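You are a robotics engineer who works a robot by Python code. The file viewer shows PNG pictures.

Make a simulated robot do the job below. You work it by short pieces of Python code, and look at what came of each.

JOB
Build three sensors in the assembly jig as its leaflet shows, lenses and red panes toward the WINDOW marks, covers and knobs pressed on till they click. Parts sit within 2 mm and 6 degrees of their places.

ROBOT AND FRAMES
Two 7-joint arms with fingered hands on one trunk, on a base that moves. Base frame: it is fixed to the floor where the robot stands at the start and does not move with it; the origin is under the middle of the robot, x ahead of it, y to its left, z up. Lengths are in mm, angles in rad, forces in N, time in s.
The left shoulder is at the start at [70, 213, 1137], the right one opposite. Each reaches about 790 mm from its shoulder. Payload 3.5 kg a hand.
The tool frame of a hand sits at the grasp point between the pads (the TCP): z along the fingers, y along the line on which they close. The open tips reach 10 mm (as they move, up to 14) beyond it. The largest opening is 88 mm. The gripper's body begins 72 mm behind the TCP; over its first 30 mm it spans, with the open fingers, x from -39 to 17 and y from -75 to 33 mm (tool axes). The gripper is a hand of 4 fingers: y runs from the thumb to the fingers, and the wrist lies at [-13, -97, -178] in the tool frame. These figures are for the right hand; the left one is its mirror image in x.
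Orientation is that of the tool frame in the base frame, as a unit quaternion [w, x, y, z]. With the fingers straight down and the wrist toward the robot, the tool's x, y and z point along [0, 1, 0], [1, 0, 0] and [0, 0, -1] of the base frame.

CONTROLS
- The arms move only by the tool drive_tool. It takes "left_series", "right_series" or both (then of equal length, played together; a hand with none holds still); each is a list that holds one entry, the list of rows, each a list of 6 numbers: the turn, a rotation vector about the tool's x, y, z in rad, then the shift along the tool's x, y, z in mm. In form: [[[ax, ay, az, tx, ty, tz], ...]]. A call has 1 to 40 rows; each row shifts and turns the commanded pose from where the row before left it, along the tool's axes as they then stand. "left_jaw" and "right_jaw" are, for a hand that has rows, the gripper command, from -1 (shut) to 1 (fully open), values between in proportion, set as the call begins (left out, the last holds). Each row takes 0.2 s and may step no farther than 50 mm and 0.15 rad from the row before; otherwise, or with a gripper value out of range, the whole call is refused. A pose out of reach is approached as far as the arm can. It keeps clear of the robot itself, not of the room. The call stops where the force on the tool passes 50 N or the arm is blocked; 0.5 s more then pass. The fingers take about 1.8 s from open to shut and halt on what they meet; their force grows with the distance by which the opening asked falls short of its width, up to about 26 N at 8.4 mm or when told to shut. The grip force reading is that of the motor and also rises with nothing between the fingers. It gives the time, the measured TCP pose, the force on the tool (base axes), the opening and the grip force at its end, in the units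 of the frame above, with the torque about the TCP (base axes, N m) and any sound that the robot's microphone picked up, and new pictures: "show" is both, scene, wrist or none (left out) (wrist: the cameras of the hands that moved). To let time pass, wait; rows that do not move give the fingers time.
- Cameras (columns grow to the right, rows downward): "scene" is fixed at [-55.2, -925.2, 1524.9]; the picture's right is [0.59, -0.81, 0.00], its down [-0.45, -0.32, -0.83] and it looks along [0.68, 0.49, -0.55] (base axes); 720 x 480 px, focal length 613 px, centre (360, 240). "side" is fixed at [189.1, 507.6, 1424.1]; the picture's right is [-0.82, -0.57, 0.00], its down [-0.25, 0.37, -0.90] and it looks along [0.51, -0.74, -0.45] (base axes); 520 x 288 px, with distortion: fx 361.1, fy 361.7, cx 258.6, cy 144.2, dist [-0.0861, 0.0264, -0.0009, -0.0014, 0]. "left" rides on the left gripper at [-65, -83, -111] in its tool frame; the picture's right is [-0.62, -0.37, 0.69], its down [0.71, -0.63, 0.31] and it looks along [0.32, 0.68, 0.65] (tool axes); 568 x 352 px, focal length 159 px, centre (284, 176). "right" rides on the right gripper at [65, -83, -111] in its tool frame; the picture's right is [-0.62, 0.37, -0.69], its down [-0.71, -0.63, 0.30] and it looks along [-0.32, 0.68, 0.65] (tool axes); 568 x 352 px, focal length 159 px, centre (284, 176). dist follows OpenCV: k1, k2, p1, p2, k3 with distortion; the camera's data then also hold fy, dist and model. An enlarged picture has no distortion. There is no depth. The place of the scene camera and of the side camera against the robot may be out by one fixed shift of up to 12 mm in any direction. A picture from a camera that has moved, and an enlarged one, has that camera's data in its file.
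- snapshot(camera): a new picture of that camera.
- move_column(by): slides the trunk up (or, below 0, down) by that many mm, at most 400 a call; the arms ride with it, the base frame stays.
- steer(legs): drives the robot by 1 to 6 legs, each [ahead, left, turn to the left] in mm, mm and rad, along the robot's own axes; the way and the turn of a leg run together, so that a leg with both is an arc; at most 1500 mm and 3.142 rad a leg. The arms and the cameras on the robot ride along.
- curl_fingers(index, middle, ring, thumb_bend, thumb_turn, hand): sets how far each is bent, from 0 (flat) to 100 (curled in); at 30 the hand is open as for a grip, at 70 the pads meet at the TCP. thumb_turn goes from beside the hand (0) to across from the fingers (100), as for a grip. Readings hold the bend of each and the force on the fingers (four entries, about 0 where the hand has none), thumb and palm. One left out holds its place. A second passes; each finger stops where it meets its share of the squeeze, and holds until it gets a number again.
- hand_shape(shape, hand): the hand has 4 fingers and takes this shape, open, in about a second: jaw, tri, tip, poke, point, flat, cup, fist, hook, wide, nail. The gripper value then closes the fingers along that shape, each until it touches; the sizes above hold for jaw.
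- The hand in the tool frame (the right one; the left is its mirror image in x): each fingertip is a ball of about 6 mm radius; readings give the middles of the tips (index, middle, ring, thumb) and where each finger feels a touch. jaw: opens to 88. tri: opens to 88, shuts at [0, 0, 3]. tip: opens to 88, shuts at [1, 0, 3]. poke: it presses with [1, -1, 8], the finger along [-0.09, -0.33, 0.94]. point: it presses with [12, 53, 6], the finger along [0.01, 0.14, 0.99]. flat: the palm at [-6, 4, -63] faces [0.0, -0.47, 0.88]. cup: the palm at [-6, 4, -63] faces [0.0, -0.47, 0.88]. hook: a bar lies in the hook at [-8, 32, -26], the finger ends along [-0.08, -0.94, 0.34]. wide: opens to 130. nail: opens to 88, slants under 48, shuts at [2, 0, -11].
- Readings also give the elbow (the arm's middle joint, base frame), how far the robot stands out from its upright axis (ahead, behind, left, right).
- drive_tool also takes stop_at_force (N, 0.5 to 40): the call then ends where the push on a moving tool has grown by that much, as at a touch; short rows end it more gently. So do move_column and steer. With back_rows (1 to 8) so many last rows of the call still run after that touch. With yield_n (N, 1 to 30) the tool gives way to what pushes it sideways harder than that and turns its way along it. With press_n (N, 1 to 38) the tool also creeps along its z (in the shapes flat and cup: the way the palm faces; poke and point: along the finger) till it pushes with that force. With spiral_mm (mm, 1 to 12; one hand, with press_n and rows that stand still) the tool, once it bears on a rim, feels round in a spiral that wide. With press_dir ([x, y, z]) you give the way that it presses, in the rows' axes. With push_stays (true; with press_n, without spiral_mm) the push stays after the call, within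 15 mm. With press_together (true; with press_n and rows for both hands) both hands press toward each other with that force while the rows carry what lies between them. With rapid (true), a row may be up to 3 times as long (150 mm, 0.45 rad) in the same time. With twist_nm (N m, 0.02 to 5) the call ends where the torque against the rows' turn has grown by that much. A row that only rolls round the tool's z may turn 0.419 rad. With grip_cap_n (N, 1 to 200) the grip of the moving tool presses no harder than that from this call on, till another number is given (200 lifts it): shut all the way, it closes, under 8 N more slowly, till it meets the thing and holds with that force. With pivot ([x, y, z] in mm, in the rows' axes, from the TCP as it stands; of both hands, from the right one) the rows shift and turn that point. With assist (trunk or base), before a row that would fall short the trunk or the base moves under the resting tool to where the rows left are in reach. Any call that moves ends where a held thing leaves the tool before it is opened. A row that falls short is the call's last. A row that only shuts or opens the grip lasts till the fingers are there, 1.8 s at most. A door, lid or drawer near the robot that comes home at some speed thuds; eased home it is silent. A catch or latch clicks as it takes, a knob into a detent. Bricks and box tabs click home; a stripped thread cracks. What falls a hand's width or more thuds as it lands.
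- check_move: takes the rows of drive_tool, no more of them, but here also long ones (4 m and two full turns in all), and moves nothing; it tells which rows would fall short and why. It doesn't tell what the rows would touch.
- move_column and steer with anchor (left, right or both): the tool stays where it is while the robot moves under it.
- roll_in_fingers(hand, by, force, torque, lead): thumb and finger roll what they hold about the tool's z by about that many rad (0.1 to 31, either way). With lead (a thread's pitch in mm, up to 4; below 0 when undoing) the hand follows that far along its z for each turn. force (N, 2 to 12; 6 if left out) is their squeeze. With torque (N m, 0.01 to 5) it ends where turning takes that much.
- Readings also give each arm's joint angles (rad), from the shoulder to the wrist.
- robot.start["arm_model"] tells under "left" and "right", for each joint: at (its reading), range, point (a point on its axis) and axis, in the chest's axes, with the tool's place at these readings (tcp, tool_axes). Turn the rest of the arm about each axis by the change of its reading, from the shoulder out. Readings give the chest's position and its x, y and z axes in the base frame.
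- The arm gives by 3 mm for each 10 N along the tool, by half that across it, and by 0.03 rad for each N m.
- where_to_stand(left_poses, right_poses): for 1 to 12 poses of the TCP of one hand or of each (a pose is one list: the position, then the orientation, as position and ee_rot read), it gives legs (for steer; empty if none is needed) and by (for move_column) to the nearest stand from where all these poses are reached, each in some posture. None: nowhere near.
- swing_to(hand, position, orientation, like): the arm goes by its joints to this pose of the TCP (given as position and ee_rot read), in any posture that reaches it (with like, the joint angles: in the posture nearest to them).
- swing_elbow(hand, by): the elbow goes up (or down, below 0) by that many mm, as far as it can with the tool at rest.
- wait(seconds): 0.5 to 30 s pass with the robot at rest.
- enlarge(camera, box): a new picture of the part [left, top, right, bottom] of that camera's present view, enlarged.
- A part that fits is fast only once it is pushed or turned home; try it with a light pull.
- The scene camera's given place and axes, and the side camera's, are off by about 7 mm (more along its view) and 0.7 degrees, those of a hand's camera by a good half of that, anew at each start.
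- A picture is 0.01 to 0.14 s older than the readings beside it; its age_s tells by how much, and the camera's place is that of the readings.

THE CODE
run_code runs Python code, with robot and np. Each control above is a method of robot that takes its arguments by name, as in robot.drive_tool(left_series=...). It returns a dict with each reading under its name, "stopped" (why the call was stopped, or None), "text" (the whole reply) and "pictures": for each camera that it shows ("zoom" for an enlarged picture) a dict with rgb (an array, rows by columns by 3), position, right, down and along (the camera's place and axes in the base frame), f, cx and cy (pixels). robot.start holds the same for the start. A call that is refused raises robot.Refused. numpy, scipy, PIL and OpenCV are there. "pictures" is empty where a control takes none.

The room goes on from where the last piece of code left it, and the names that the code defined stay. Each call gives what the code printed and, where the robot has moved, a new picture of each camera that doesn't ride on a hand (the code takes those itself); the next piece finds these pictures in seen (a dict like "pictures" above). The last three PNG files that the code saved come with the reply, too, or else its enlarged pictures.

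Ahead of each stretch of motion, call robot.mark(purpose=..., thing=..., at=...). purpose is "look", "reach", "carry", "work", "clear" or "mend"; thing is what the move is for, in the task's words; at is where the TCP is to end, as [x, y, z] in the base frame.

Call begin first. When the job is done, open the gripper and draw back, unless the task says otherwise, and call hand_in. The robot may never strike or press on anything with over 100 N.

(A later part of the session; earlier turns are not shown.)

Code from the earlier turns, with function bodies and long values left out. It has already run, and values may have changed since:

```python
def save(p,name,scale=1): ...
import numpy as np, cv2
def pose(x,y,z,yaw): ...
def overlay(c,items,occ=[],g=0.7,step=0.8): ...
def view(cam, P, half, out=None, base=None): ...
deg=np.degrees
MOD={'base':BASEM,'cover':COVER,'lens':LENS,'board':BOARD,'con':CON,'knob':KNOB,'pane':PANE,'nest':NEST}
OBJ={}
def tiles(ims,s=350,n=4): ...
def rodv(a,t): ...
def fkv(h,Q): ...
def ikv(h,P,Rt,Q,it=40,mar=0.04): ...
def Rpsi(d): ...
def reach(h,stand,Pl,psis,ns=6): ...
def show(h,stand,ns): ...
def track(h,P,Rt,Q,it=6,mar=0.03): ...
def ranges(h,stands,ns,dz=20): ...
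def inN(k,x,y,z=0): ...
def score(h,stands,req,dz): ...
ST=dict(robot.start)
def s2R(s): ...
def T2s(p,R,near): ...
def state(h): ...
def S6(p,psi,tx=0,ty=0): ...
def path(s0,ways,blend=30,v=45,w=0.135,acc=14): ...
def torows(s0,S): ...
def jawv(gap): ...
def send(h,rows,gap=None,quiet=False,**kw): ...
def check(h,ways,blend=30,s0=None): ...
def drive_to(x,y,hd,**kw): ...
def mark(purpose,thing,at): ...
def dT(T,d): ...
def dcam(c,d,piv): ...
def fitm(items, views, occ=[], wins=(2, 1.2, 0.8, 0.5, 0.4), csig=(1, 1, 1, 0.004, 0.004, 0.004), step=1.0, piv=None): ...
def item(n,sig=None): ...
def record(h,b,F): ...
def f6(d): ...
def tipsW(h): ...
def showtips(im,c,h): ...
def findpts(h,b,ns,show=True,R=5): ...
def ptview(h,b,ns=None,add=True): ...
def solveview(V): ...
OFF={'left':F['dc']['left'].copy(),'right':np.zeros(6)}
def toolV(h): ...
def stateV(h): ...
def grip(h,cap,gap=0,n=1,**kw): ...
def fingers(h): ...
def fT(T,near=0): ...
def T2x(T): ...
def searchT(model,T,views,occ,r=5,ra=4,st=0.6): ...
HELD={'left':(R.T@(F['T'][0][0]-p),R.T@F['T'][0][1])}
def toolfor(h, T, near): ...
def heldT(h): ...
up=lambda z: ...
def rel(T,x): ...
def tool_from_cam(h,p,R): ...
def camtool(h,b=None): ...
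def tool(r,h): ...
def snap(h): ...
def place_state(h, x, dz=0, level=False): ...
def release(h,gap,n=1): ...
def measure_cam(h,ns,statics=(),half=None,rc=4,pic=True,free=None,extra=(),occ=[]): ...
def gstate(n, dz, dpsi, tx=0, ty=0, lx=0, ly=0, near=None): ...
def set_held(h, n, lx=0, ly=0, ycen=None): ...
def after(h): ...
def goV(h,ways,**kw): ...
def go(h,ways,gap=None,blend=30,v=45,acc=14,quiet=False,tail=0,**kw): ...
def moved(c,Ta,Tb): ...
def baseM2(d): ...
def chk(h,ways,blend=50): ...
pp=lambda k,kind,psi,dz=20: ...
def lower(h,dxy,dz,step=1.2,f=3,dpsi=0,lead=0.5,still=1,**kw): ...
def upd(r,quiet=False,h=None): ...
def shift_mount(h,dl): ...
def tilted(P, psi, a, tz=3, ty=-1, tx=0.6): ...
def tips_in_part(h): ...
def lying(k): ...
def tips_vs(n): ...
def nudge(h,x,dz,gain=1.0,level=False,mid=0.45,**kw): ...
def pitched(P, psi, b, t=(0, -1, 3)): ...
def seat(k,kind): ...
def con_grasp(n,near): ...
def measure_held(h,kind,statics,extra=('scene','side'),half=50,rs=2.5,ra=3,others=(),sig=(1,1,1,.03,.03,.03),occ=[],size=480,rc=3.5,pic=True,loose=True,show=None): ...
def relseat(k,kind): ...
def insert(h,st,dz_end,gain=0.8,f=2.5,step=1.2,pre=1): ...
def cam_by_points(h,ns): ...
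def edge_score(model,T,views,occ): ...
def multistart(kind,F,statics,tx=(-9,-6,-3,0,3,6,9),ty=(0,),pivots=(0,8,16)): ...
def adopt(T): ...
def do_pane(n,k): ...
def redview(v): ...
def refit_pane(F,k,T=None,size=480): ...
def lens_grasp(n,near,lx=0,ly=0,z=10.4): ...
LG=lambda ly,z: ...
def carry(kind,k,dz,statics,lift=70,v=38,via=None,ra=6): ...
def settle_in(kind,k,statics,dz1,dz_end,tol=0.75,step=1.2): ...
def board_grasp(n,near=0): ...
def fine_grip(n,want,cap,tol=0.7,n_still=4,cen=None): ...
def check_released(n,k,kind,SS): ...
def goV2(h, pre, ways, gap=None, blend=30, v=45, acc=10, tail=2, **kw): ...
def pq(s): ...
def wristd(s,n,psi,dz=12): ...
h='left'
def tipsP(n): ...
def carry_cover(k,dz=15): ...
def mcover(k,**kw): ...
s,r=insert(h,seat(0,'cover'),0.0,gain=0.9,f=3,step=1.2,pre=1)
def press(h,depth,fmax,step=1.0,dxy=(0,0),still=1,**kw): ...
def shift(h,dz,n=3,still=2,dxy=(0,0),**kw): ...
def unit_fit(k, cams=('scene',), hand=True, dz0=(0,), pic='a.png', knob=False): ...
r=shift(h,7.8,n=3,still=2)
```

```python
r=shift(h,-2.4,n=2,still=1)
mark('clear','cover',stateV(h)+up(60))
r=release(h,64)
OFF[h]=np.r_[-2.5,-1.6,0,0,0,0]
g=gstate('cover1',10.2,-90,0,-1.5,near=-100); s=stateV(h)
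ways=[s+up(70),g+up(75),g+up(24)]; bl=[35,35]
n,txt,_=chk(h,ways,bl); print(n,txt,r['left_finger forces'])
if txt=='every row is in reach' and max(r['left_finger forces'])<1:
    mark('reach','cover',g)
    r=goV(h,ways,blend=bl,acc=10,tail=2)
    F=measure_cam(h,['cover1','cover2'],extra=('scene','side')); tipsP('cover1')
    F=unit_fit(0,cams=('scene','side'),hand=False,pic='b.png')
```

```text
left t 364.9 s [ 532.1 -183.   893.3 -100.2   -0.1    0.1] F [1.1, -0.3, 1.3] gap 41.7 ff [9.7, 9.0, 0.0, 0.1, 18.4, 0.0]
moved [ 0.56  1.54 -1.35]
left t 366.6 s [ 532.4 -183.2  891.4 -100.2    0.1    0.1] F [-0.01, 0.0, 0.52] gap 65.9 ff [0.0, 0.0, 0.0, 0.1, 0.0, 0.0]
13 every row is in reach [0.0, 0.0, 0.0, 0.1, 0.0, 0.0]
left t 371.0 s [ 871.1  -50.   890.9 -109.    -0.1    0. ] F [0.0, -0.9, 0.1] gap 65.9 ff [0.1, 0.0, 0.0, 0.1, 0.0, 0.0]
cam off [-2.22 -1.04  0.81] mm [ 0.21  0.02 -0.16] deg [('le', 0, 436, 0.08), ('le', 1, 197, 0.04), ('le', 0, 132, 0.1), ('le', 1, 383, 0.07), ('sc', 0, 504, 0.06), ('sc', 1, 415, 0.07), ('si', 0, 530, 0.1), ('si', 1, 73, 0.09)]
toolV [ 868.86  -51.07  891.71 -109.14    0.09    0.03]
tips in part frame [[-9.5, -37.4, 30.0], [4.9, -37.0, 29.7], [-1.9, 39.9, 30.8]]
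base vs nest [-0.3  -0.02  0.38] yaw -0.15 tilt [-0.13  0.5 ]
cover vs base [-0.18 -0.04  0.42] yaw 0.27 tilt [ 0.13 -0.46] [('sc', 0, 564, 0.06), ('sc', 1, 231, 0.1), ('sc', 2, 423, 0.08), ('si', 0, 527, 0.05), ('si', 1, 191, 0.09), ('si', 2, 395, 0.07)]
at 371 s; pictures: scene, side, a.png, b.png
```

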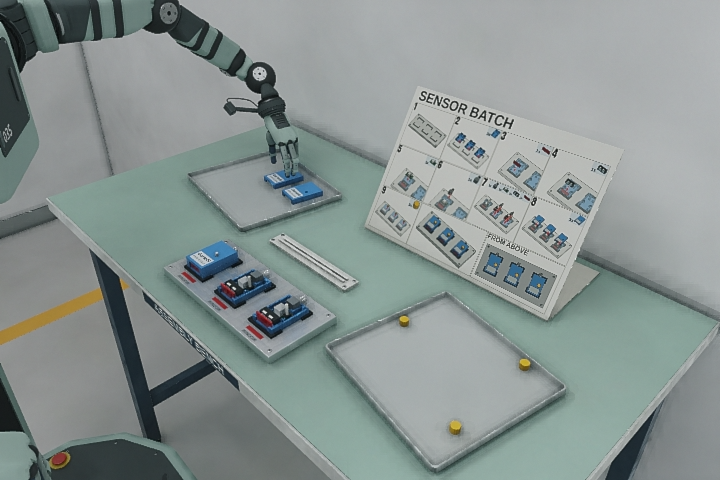

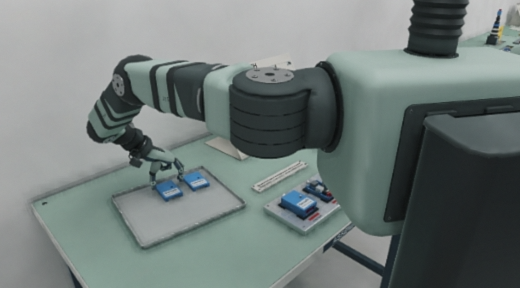

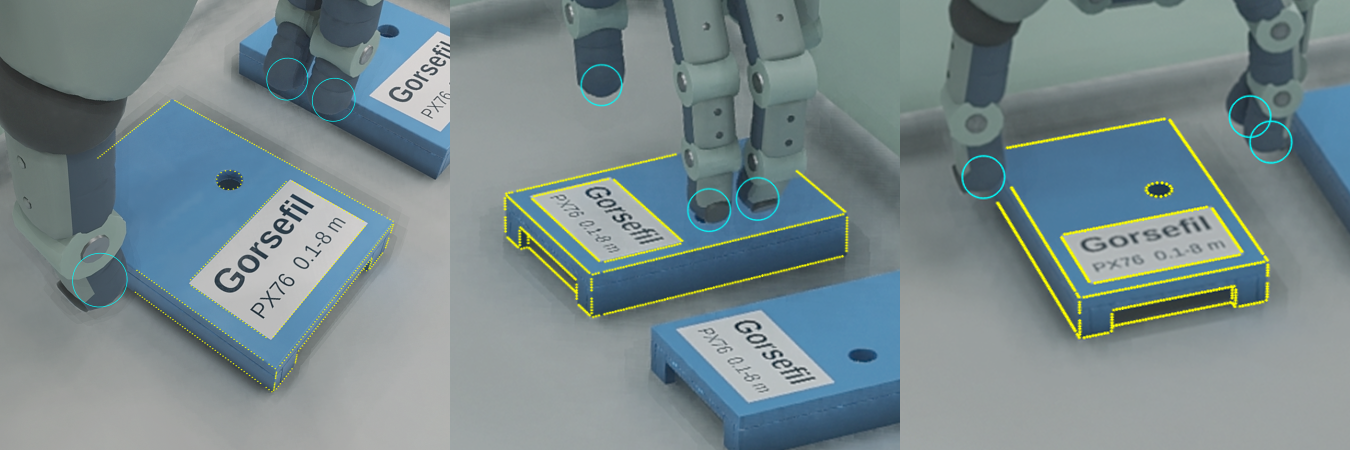

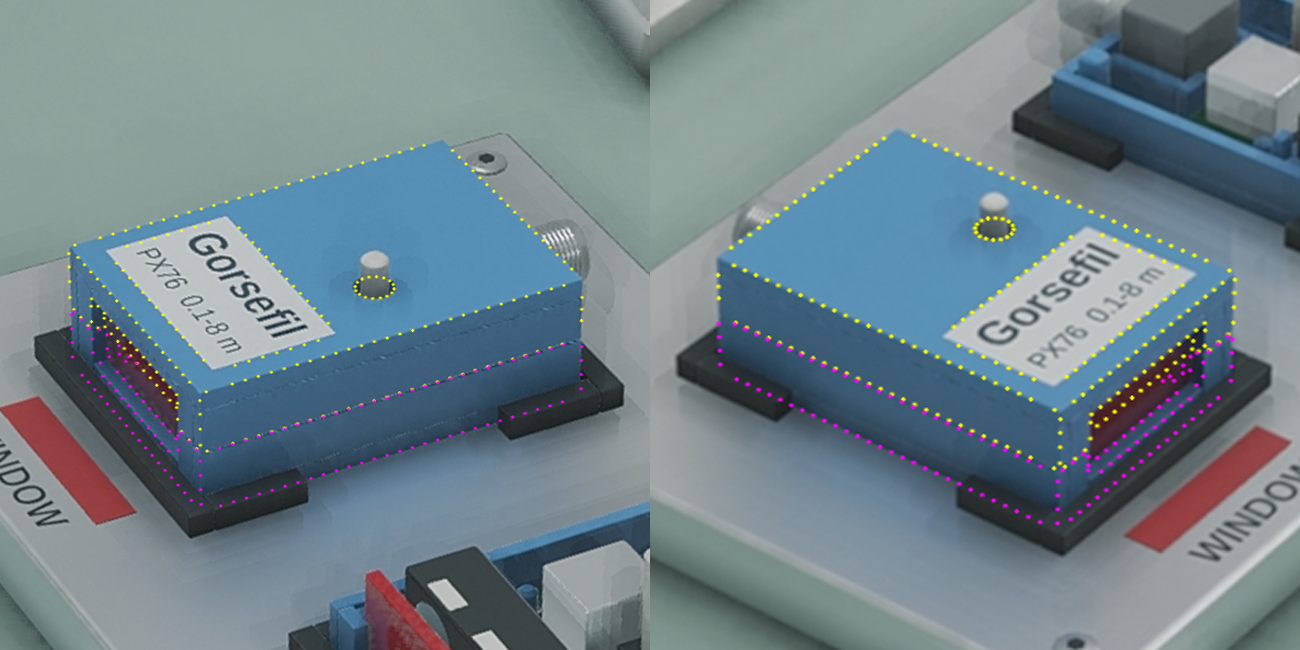

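```python
def take_cover(k,others):
    n='cover%d'%k; g=gstate(n,10.2,-90,0,-1.2,near=-100)
    r=goV(h,[g+up(10),g],acc=5,v=8,blend=5,tail=2)
    F=measure_cam(h,[n]+others,extra=('scene','side')); a=tipsP(n)
    if max(r['left_finger forces'])>1 or not 5.5<a[:,2].mean()<8.6 or abs(a[2,0])>2.5: print('check'); return
    Tv=toolV(h)[0].copy()
    r=grip(h,13,n=4); OFF[h][:3]=Tv-tool(ST,h)[0]; set_held(h,n,0,0); HELD[h][0][1]-=0.7; print(r['left_touch'])
    ff=r['left_finger forces']
    if ff[0]+ff[1]>6 and ff[4]>6 and 44<r['left_finger_gap']<56:
        r=carry_cover(k,17)
        if r and not r['stopped']: return mcover(k,sig=(1.5,1.5,1.5,.05,.05,.05),rs=2.5,ra=3)
_=take_cover(1,['cover2'])
```

```text
left t 372.2 s [ 872.4  -53.2  866.2 -109.1   -0.2    0.1] F [1.1, 0.2, -0.3] gap 65.9 ff [0.0, 0.0, 0.0, 0.0, 0.0, 0.0]
cam off [-2.39 -0.34  1.15] mm [ 0.26 -0.14 -0.06] deg [('le', 0, 413, 0.11), ('le', 1, 191, 0.06), ('le', 0, 148, 0.09), ('le', 1, 359, 0.07), ('sc', 0, 428, 0.06), ('sc', 1, 414, 0.07), ('si', 0, 507, 0.09)]
toolV [ 870.03  -53.49  867.38 -109.11    0.1    -0.05]
tips in part frame [[-7.5, -39.3, 5.6], [6.9, -38.9, 5.3], [-0.0, 38.0, 6.5]]
left t 374.1 s [ 872.4  -53.2  866.3 -109.1   -0.2    0.1] F [-0.03, -0.16, -0.06] gap 45.8 ff [5.7, 7.0, 0.0, 0.0, 12.5, 0.0]
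tips [[-7.2, 29.1, 2.6], [6.9, 29.1, 3.9], [21.0, -6.4, -51.1], [-0.2, -31.5, 2.7]]
predicted in hand [ 0.53 -1.2   9.58]
[[-7.3, 24.9, 3.6], [7.3, 25.8, 3.8], None, [0.4, -27.3, 1.9]]
15 every row is in reach [ 510.08 -283.66  891.71 -100.36    0.09   -0.04]
left t 379.1 s [ 511.9 -280.6  908.6 -100.7   -0.1   -0.1] F [1.0, 0.9, -1.0] gap 44.8 ff [5.8, 6.5, 0.0, 0.1, 12.5, 0.0]
[[-6.9, 27.8, 2.3], [6.7, 28.1, 2.9], [21.3, -3.7, -55.8], [-1.3, -30.8, 1.7]] [586.8, -88.1, 1360.7] [2.021, -0.14, 0.358, 1.929, -0.197, 0.368, -0.817]
cam off [-2.87 -1.88 -0.22] mm [ 0.19 -0.19 -0.04] deg fit [('le', 0, 370, 0.14), ('le', 1, 301, 0.06), ('le', 0, 183, 0.16), ('sc', 0, 406, 0.08), ('sc', 1, 495, 0.09)]
in hand [ 0.38 -2.16  9.32] change [-0.15 -0.26 -0.26] [ 0.27 -0.16 -0.85]
rel [-1.31  1.26 16.93] yaw 0.47 tilt [-0.03 -0.29]
at 379 s; pictures: scene, side, a.png
```

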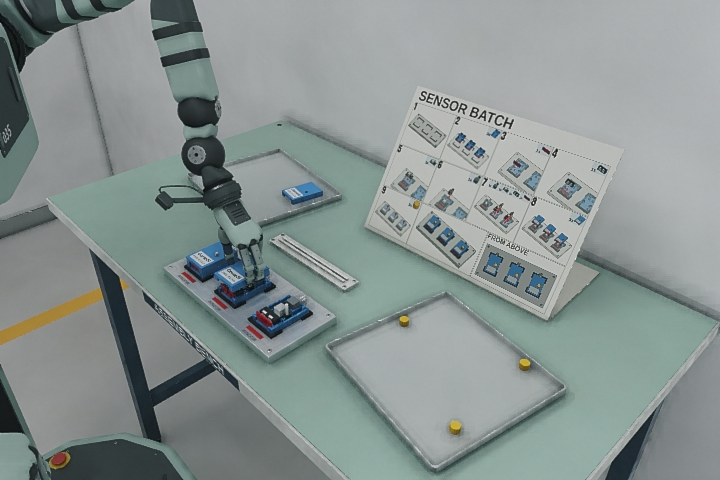

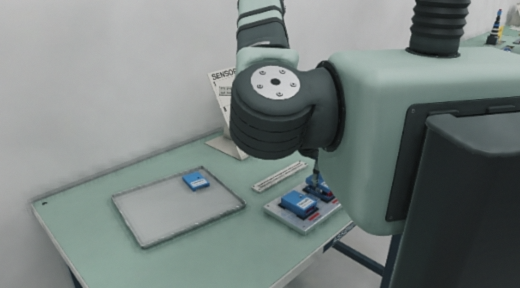

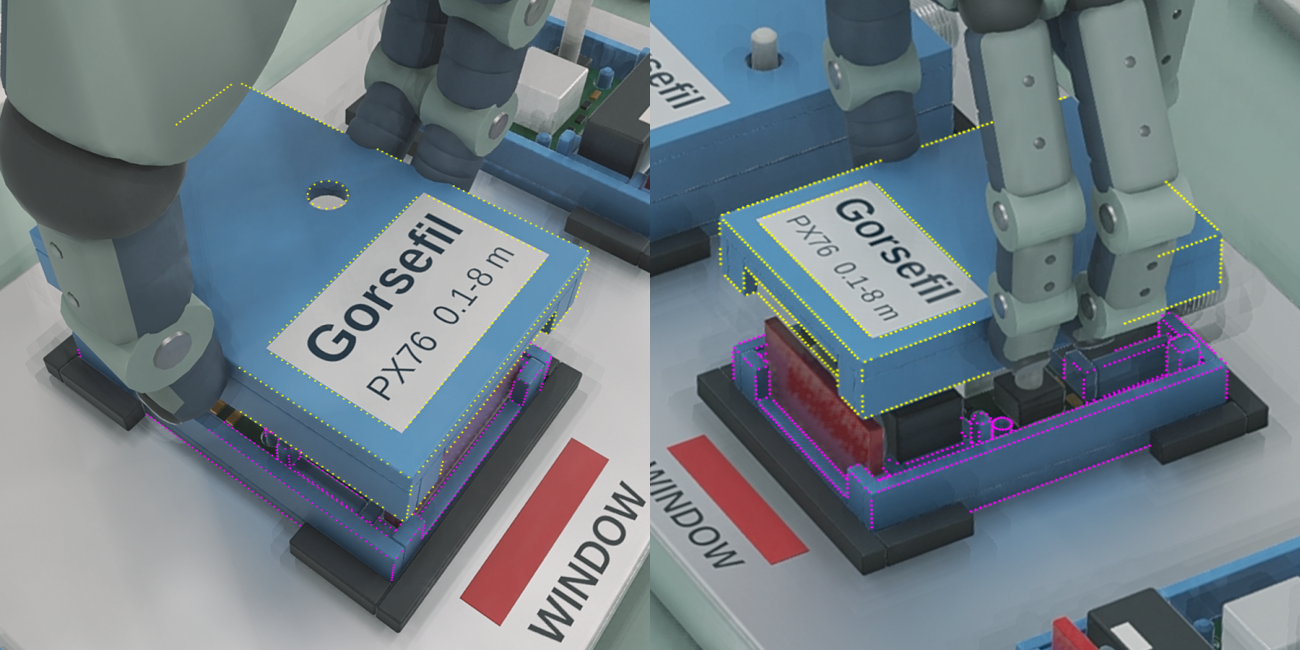

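```python
def seat_cover(k):
    nudge(h,seat(k,'cover'),11.3,0.95,level=True,tail=2)
    F,e=mcover(k); after(h)
    if np.abs(e[0][:2]).max()>0.9 or abs(deg(T2x(e)[3]))>1 or e[0][2]<9.5: return e,False
    s,r=insert(h,seat(k,'cover'),0.0,gain=0.9,f=3,step=1.2,pre=int(np.abs(e[0][:2]).max()>0.4))
    F,e=mcover(k); print('got',stateV(h)-s); return e,True
e,ok=seat_cover(1); print(ok)
```

```text
cmd [ 1.   -1.36 -5.62 -0.47 -0.28  0.09]
cam off [-2.53 -1.67 -0.82] mm [ 0.31 -0.09  0.  ] deg fit [('le', 0, 367, 0.11), ('le', 1, 278, 0.07), ('le', 0, 178, 0.12), ('sc', 0, 361, 0.1), ('sc', 1, 464, 0.1)]
in hand [ 0.75 -2.23  9.22] change [ 0.37 -0.07 -0.1 ] [0.03 0.12 0.54]
rel [-0.13  0.68 12.09] yaw -0.57 tilt [ 0.34 -0.06]
got [ 0.75 -0.76 -4.9  -0.46 -0.17  0.54] excess [-0.25  0.6   0.72  0.01  0.12  0.45]
cmd [  0.02  -0.7  -12.09   0.57  -0.    -0.  ]
left t 383.3 s [ 513.2 -283.6  893.6 -100.4   -0.6    0.2] F [-0.7, 0.2, 1.1] gap 44.2 ff [5.8, 6.8, 0.0, 0.0, 12.3, 0.0]
base1 moved [ 0.59 -0.44]
cam off [-3.   -1.   -0.83] mm [ 0.28  0.   -0.1 ] deg fit [('le', 0, 364, 0.11), ('le', 1, 209, 0.07), ('le', 0, 160, 0.09), ('sc', 0, 405, 0.06), ('sc', 1, 197, 0.05)]
in hand [ 0.88 -2.2   9.02] change [ 0.13  0.03 -0.2 ] [0.08 0.06 0.18]
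rel [ 0.05 -0.29  1.53] yaw 0.03 tilt [0.14 0.06]
got [  0.46  -1.35 -10.73   0.77  -0.22  -0.11]
True
at 383 s; pictures: scene, side, a.png
```

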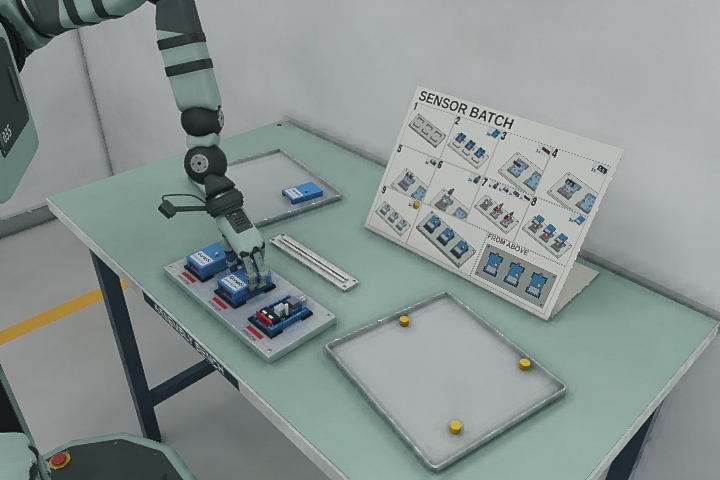

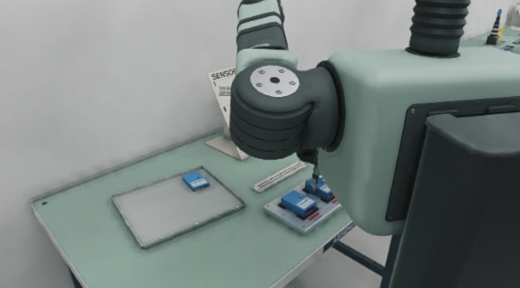

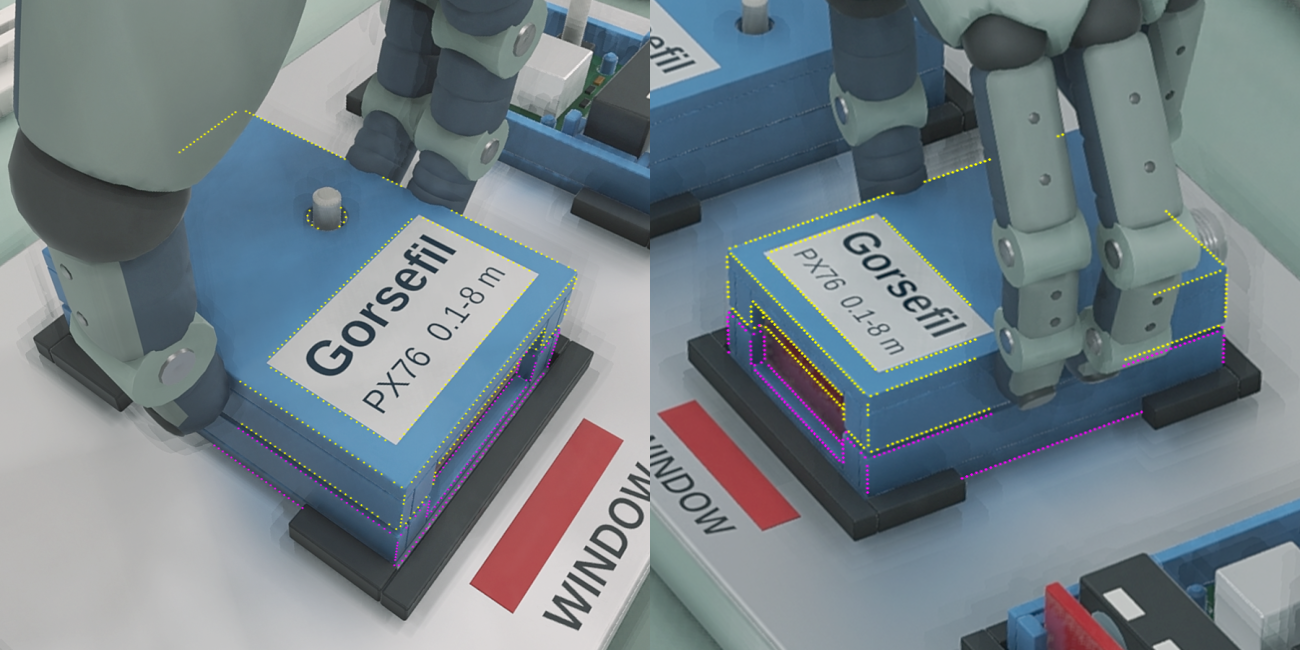

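```python
mark('work','cover',stateV(h)+up(-1.5))
d0=OFF[h].copy()
r=press(h,7.5,18,grip_cap_n=19); print(r.get('heard'))
if r.get('heard') and not r['stopped']:
    r=shift(h,7.8,n=3,still=2); OFF[h]=d0.copy()
    F=unit_fit(1,dz0=(0,1,2,3))
else:
    F=unit_fit(1,dz0=(0,))
```

```text
heard : snap
left t 385.2 s [ 513.6 -284.   890.8 -100.3   -0.9    0.2] F [1.0, 1.4, 13.6] gap 42.3 ff [8.3, 9.4, 0.1, 0.1, 18.9, 0.2]
sank [ 0.35 -0.35 -2.8 ] torque [0.02, -0.01, 0.02] []
snap
left t 386.4 s [ 512.3 -282.8  891.5 -100.3   -0.5    0.2] F [-0.74, -0.05, -1.02] gap 41.8 ff [8.9, 8.9, 0.0, 0.0, 17.3, 0.0]
moved [-1.29  1.2   0.72]
base vs nest [0.09 0.45 0.86] yaw 0.01 tilt [ 0.6  -0.44]
cover vs base [-0.17 -0.09  0.38] yaw -0.21 tilt [0.04 0.43] [('le', 0, 381, 0.13), ('le', 1, 203, 0.08), ('le', 2, 383, 0.12), ('sc', 0, 408, 0.07), ('sc', 1, 205, 0.07), ('sc', 2, 420, 0.06)]
at 386 s; pictures: scene, side, a.png
```

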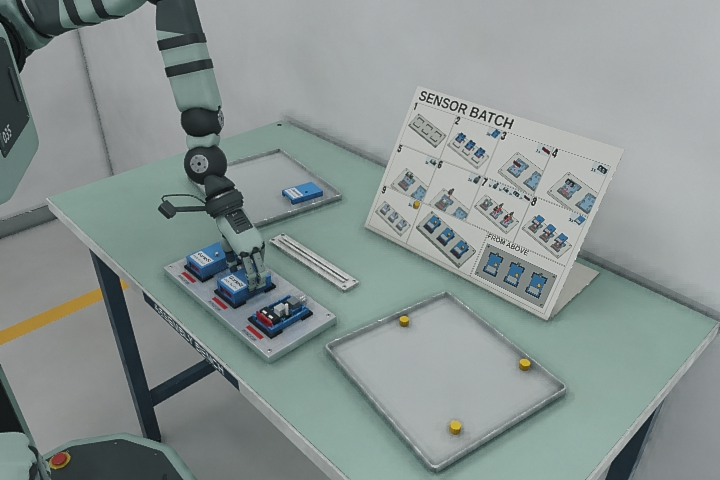

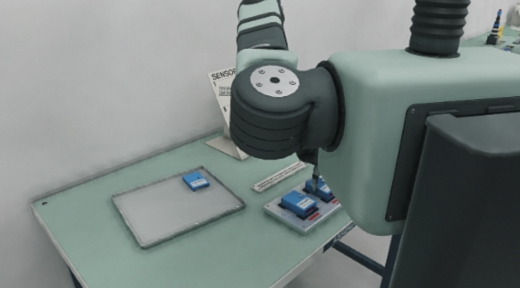

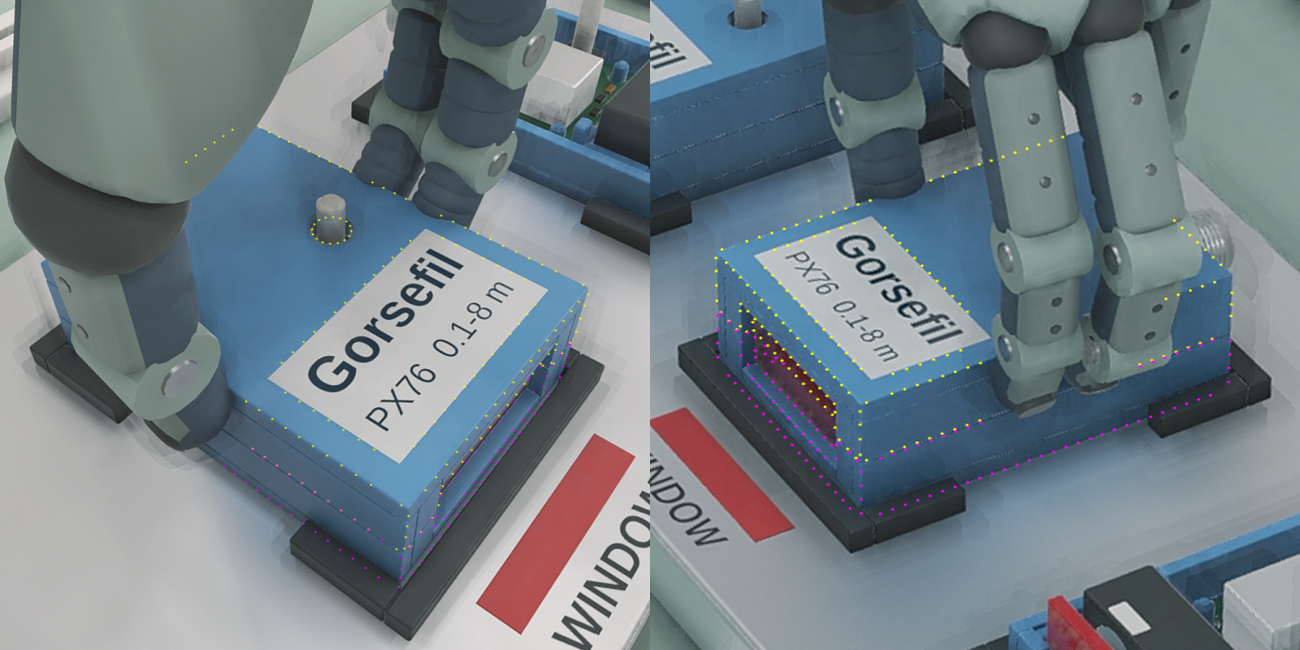

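```python
r=shift(h,-1.3,n=1,still=1)
mark('clear','cover',stateV(h)+up(60))
r=release(h,64)
OFF[h]=np.r_[-2.6,-1.2,-0.3,0,0,0]
g=gstate('cover2',10.2,-90,0,-1.5,near=-100); s=stateV(h)
ways=[s+up(70),g+up(75),g+up(24)]; bl=[35,35]
n,txt,_=chk(h,ways,bl); print(n,txt,r['left_finger forces'])
if txt=='every row is in reach' and max(r['left_finger forces'])<1:
    mark('reach','cover',g)
    r=goV(h,ways,blend=bl,acc=10,tail=2)
    F=measure_cam(h,['cover2'],extra=('scene','side')); tipsP('cover2')
    F=unit_fit(1,cams=('scene',),hand=False,pic='b.png')
```

```text
left t 386.8 s [ 512.4 -282.9  891.  -100.3   -0.5    0.2] F [0.8, 1.0, -0.3] gap 41.8 ff [8.7, 9.0, 0.1, 0.0, 17.6, 0.1]
moved [ 0.12 -0.13 -0.51]
left t 388.5 s [ 512.5 -282.7  891.  -100.4   -0.5    0.2] F [-0.07, -0.06, 0.05] gap 66.9 ff [0.0, 0.0, 0.0, 0.1, 0.0, 0.0]
13 every row is in reach [0.0, 0.0, 0.0, 0.1, 0.0, 0.0]
left t 392.0 s [ 845.5 -133.5  892.  -111.4    0.     0.2] F [0.0, -0.1, -0.4] gap 63.7 ff [0.0, 0.0, 0.0, 0.0, 0.1, 0.0]
cam off [-2.04 -1.48  0.25] mm [ 0.18  0.05 -0.09] deg [('le', 0, 442, 0.07), ('sc', 0, 506, 0.06), ('si', 0, 532, 0.08)]
toolV [ 843.45 -134.96  892.27 -111.49    0.22    0.26]
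tips in part frame [[-5.8, -39.7, 31.9], [9.3, -40.0, 30.4], [1.6, 36.6, 32.0]]
base vs nest [0.33 0.14 0.54] yaw -0.01 tilt [-0.02  0.53]
cover vs base [-0.08  0.22  0.31] yaw -0.07 tilt [ 0.07 -0.61] [('sc', 0, 564, 0.06), ('sc', 1, 234, 0.08), ('sc', 2, 420, 0.06)]
at 392 s; pictures: scene, side, a.png, b.png
```

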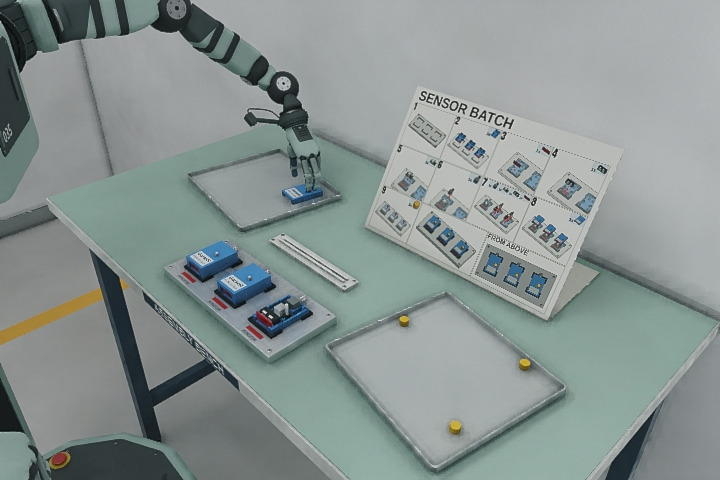

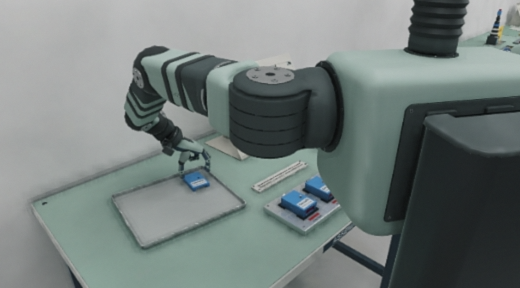

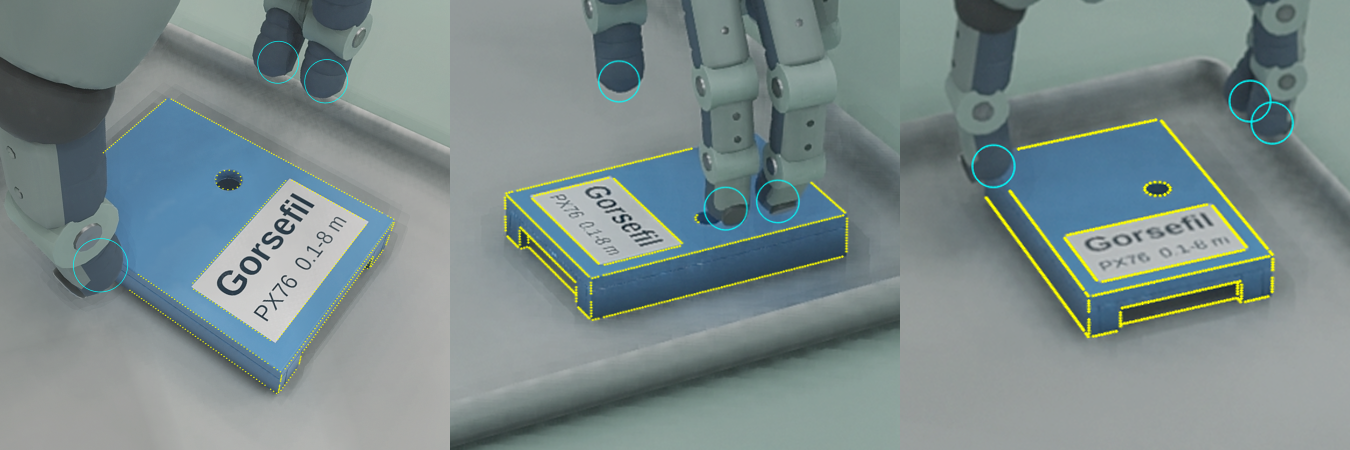

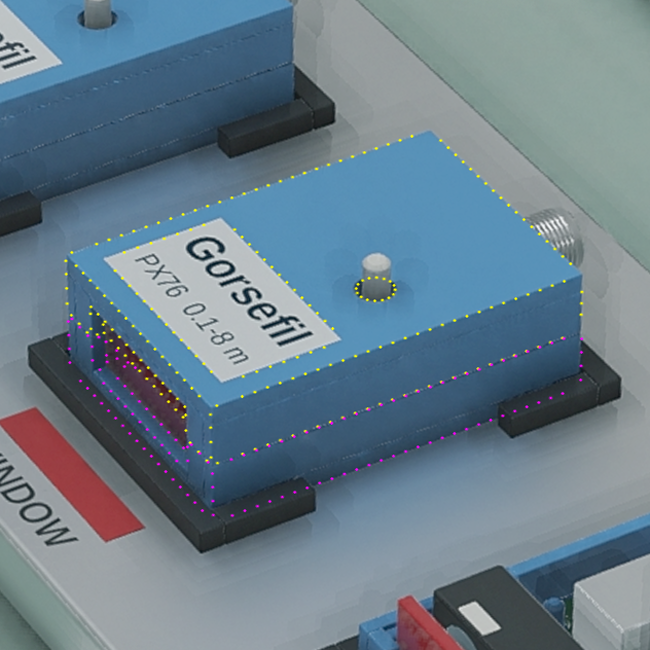

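```python
_=take_cover(2,[])
```

```text
left t 393.8 s [ 843.6 -132.7  868.3 -111.3   -0.3   -0. ] F [0.4, -0.1, 0.2] gap 63.7 ff [0.0, 0.0, 0.0, 0.0, 0.0, 0.0]
cam off [-1.32  0.22  0.22] mm [ 0.4  -0.14 -0.03] deg [('le', 0, 406, 0.09), ('sc', 0, 425, 0.06), ('si', 0, 496, 0.09)]
toolV [ 842.23 -132.49  868.56 -111.38    0.11   -0.17]
tips in part frame [[-7.7, -37.9, 8.1], [7.4, -38.2, 6.7], [-0.4, 38.4, 8.3]]
left t 395.7 s [ 843.5 -132.6  868.2 -111.3   -0.3   -0. ] F [-0.02, 0.14, -0.06] gap 45.8 ff [6.3, 6.6, 0.1, 0.1, 12.8, 0.0]
tips [[-7.6, 30.6, 2.5], [6.8, 30.3, 3.3], [21.2, -5.9, -52.1], [-0.4, -29.6, 3.2]]
predicted in hand [ 0.42  0.43 10.83]
[[-7.5, 27.9, 2.6], [7.0, 26.4, 2.9], None, [0.2, -24.7, 2.8]]
15 every row is in reach [ 492.28 -381.5   893.03 -100.67    0.14   -0.15]
left t 400.0 s [ 492.8 -380.4  909.  -100.7   -0.1   -0.3] F [0.2, -0.8, -0.5] gap 45.1 ff [6.3, 6.3, 0.1, 0.0, 12.6, 0.0]
[[-7.6, 30.6, 2.5], [6.8, 30.3, 3.3], [20.4, -4.4, -55.2], [0.7, -29.0, 1.9]] [576.1, -110.9, 1317.9] [1.869, -0.199, 0.597, 1.534, 0.082, 0.14, -0.78]
cam off [-2.18 -1.85 -1.35] mm [ 0.34 -0.   -0.08] deg fit [('le', 0, 384, 0.1), ('le', 1, 413, 0.05), ('sc', 0, 414, 0.07), ('sc', 1, 456, 0.08)]
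in hand [ 0.11 -0.8   9.8 ] change [-0.3  -0.52 -1.03] [-0.05  0.13  0.22]
rel [-1.75 -0.47 15.67] yaw -0.33 tilt [-0.32 -0.04]
at 400 s; pictures: scene, side, a.png
```

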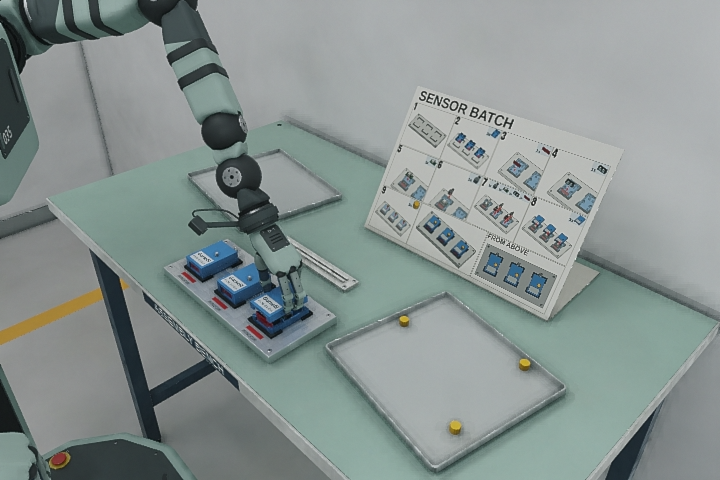

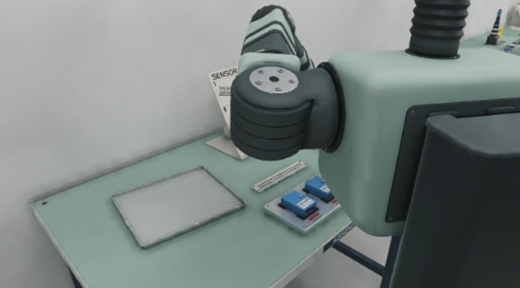

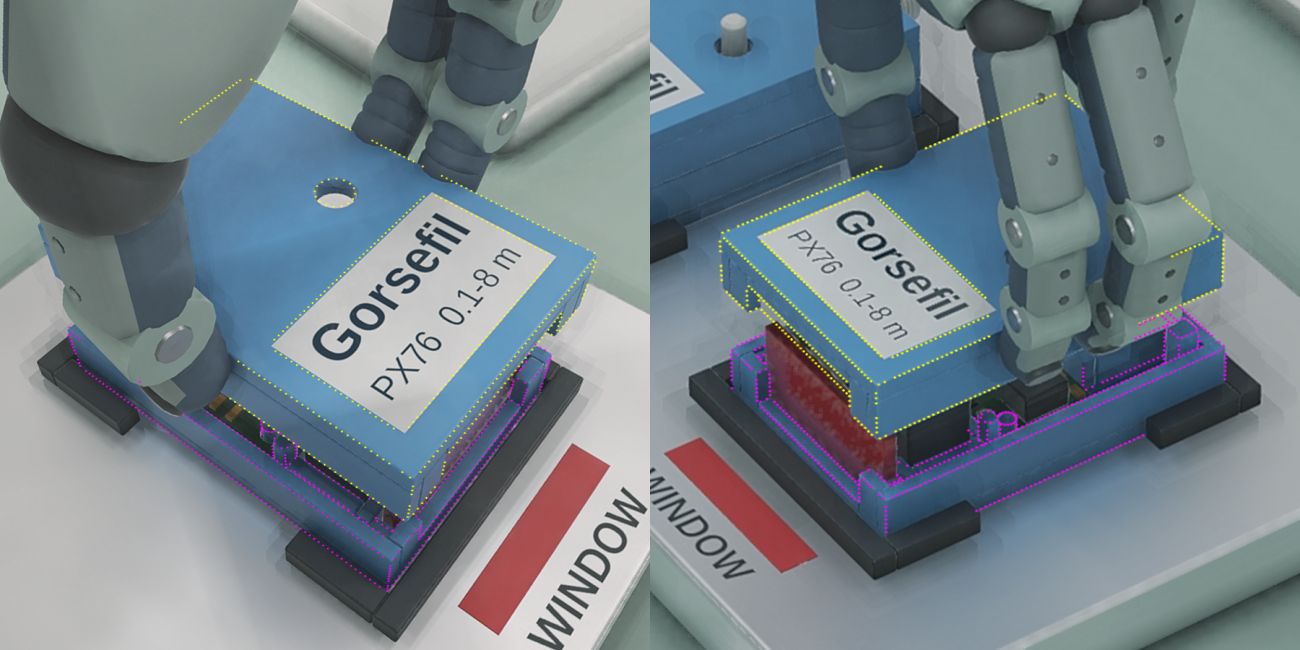

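```python
e,ok=seat_cover(2); print(ok)
```

```text
cmd [ 1.77  0.13 -4.37  0.33  0.02  0.32]
cam off [-2.66 -1.68 -1.24] mm [ 0.39 -0.03 -0.09] deg fit [('le', 0, 384, 0.1), ('le', 1, 336, 0.05), ('sc', 0, 408, 0.08), ('sc', 1, 416, 0.08)]
in hand [ 0.09 -0.65  9.96] change [-0.02  0.15  0.16] [-0.09 -0.08  0.08]
rel [ 0.15 -0.41 10.8 ] yaw 0.03 tilt [0.07 0.32]
got [ 1.98 -0.12 -4.69  0.48 -0.21  0.35] excess [ 0.2  -0.24 -0.33  0.15 -0.23  0.03]
cmd [ -0.07   0.43 -10.8   -0.03   0.     0.  ]
left t 403.8 s [ 496.3 -380.5  891.8 -100.3   -0.3    0. ] F [-0.8, -0.4, 2.8] gap 45.3 ff [6.3, 5.8, 0.0, 0.0, 11.6, 0.0]
cam off [-3.54 -1.54  1.23] mm [ 0.17  0.08 -0.08] deg fit [('le', 0, 387, 0.1), ('le', 1, 219, 0.06), ('sc', 0, 390, 0.08), ('sc', 1, 189, 0.04)]
in hand [ 0.22 -0.59  9.55] change [ 0.13  0.06 -0.41] [ 0.26 -0.37 -0.55]
rel [ 0.35 -0.27  1.21] yaw 0.50 tilt [0.53 0.22]
got [ 0.15  0.26 -9.97 -0.03 -0.13  0.12]
True
at 404 s; pictures: scene, side, a.png
```

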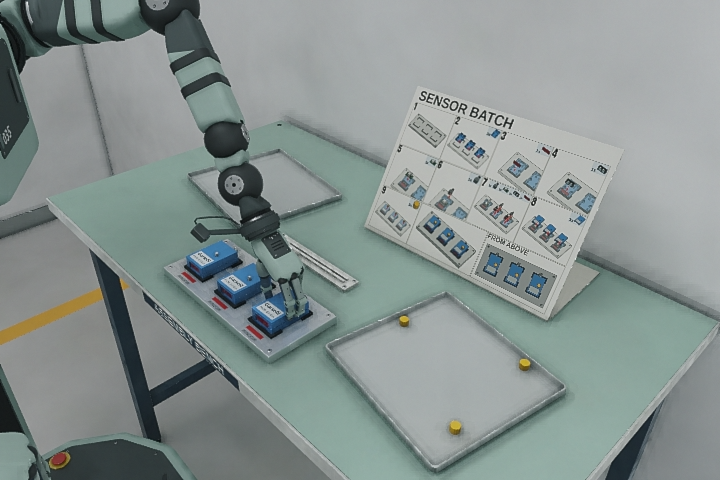

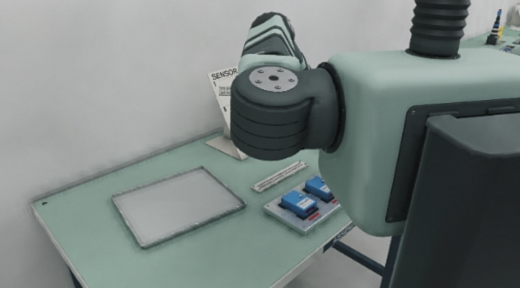

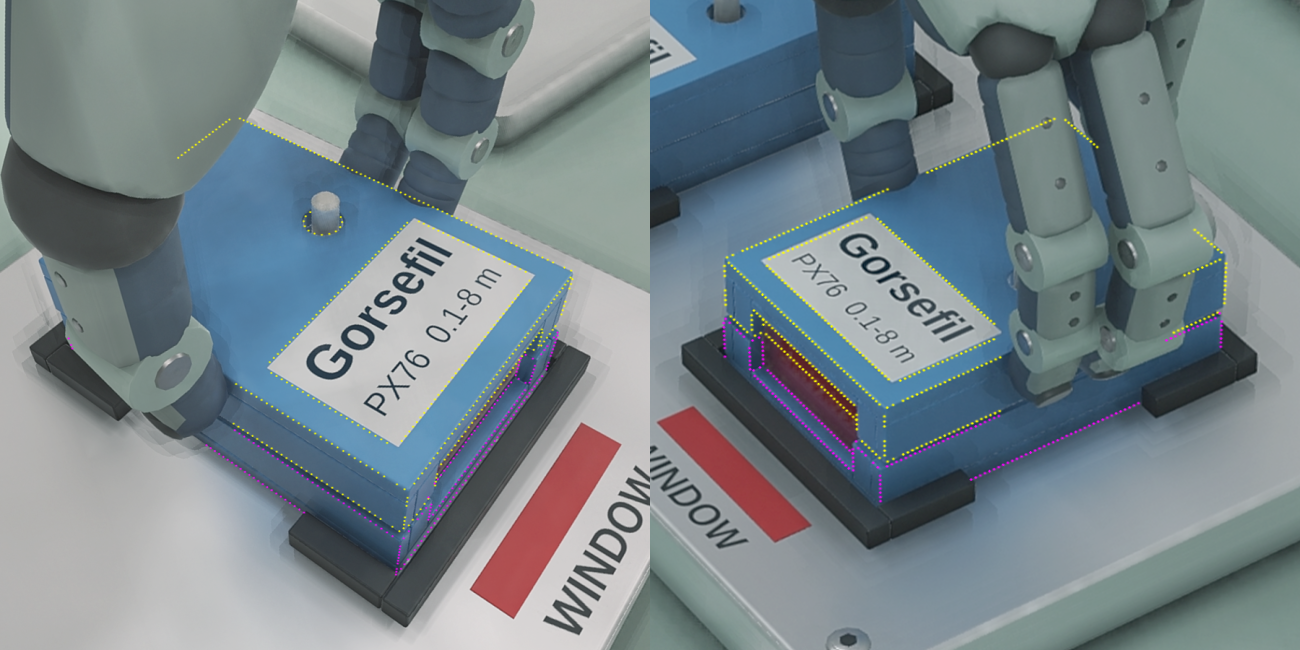

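```python
mark('work','cover',stateV(h)+up(-1.5))
d0=OFF[h].copy()
r=press(h,7.2,18,grip_cap_n=19); print(r.get('heard'))
if r.get('heard') and not r['stopped']:
    r=shift(h,8.4,n=3,still=2); OFF[h]=d0.copy()
    F=unit_fit(2,dz0=(0,1,2,3))
else:
    F=unit_fit(2,dz0=(0,))
```

```text
heard : snap
left t 405.8 s [ 493.8 -382.   890.  -100.3   -0.8    0.2] F [-1.0, 0.9, 10.7] gap 42.0 ff [9.5, 9.3, 0.0, 0.0, 19.5, 0.0]
sank [-2.42 -1.44 -1.84] torque [-0.03, -0.01, 0.01] []
snap
left t 406.9 s [ 495.2 -381.1  893.3 -100.3   -0.3    0.2] F [-1.68, -0.43, -0.68] gap 41.9 ff [9.8, 9.0, 0.0, 0.0, 18.2, 0.1]
moved [1.35 0.91 3.36]
base vs nest [0.36 0.31 1.71] yaw 0.08 tilt [ 1.59 -0.29]
cover vs base [-0.1   0.01  0.39] yaw 0.27 tilt [ 0.13 -0.25] [('le', 0, 404, 0.08), ('le', 1, 241, 0.07), ('le', 2, 412, 0.07), ('sc', 0, 412, 0.07), ('sc', 1, 258, 0.05), ('sc', 2, 424, 0.06)]
at 407 s; pictures: scene, side, a.png
```

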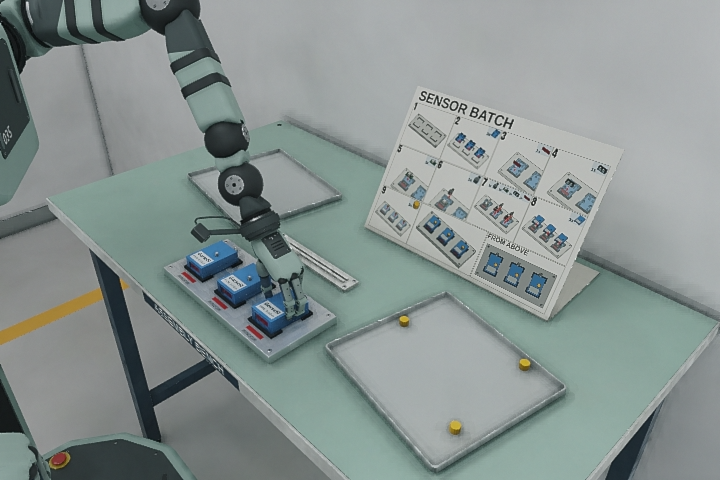

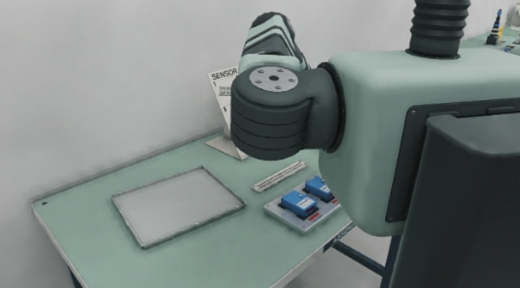

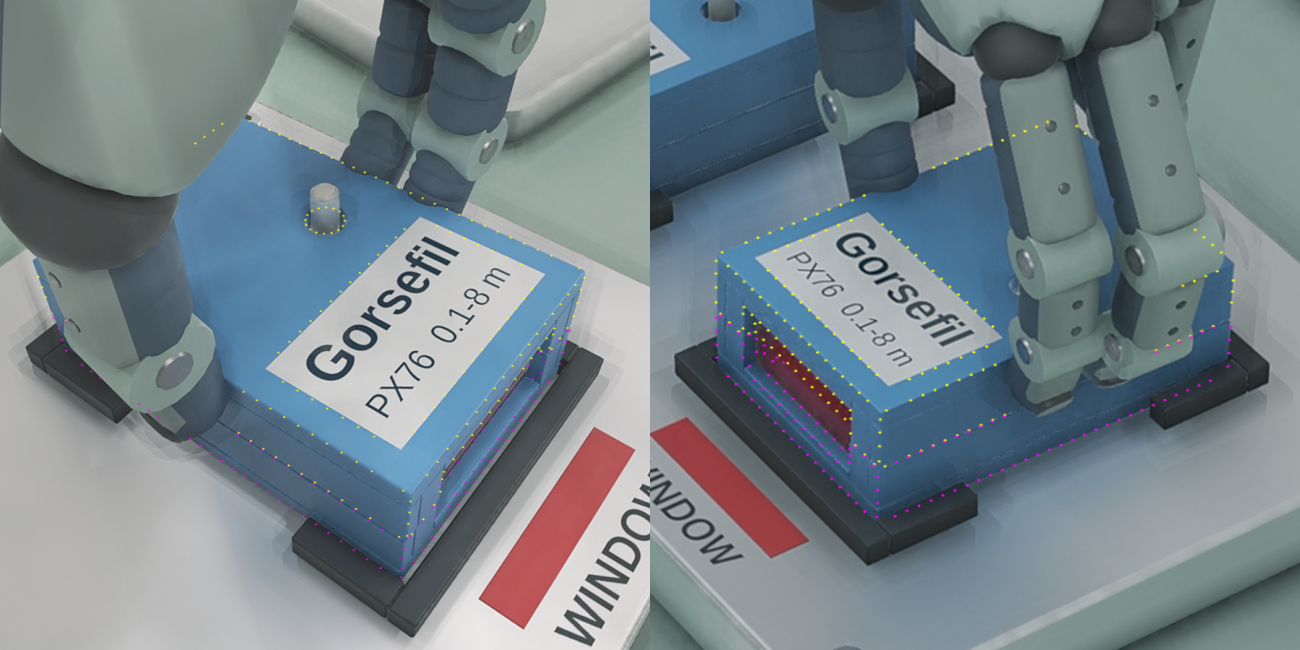

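```python
r=shift(h,-2.1,n=2,still=1,dxy=(-0.3,0))
PARKL=S6([745,205,1180],-35)
mark('clear','cover',PARKL)
r=release(h,64)
OFF[h]=np.r_[-2.6,-1.4,0,0,0,0]; s=stateV(h)
ways=[s+up(75),S6([690,-60,1060],-75),PARKL]; bl=[35,150]
n,txt,_=chk(h,ways,bl); print(n,txt,r['left_finger forces'])
if txt=='every row is in reach' and max(r['left_finger forces'])<1:
    r=goV(h,ways,blend=bl,acc=10)
    print(r['left_elbow'],r['stands out'])
    for k,p_ in zip(range(3),('a.png','b.png','c.png')): F=unit_fit(k,cams=('scene',),hand=False,pic=p_)
```

```text
left t 407.6 s [ 494.5 -380.9  891.5 -100.4   -0.4    0.2] F [-1.1, 0.3, 1.3] gap 41.7 ff [9.5, 9.0, 0.1, 0.0, 18.6, 0.0]
moved [-0.73  0.12 -1.82]
left t 409.1 s [ 493.4 -379.9  890.8 -100.3   -0.3    0.1] F [-0.48, -0.13, 0.81] gap 63.6 ff [0.0, 0.0, 0.1, 0.0, 0.0, 0.1]
20 every row is in reach [0.0, 0.0, 0.1, 0.0, 0.0, 0.1]
left t 414.0 s [ 749.7  204.2 1183.3  -35.2    0.2   -0.3] F [-0.3, -0.4, -1.2] gap 63.6 ff [0.1, 0.0, 0.0, 0.0, 0.0, 0.1]
[550.5, 114.5, 1526.5] [323.0, 265.0, 542.0, 640.0]
base vs nest [-0.37 -0.17  0.4 ] yaw -0.08 tilt [0.01 0.62]
cover vs base [-0.01  0.26  0.3 ] yaw 0.14 tilt [-0.03 -0.61] [('sc', 0, 564, 0.05), ('sc', 1, 232, 0.08), ('sc', 2, 423, 0.08)]
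base vs nest [0.38 0.21 0.5 ] yaw -0.03 tilt [-0.07  0.41]
cover vs base [-0.11  0.16  0.34] yaw -0.07 tilt [ 0.12 -0.46] [('sc', 0, 563, 0.07), ('sc', 1, 237, 0.07), ('sc', 2, 418, 0.06)]
base vs nest [ 0.3  -0.17  0.96] yaw -0.02 tilt [-0.25  0.45]
cover vs base [ 0.16  0.52 -0.17] yaw 0.28 tilt [ 0.28 -0.4 ] [('sc', 0, 492, 0.05), ('sc', 1, 237, 0.07), ('sc', 2, 420, 0.07)]
at 414 s; pictures: scene, side, a.png, b.png, c.png
```

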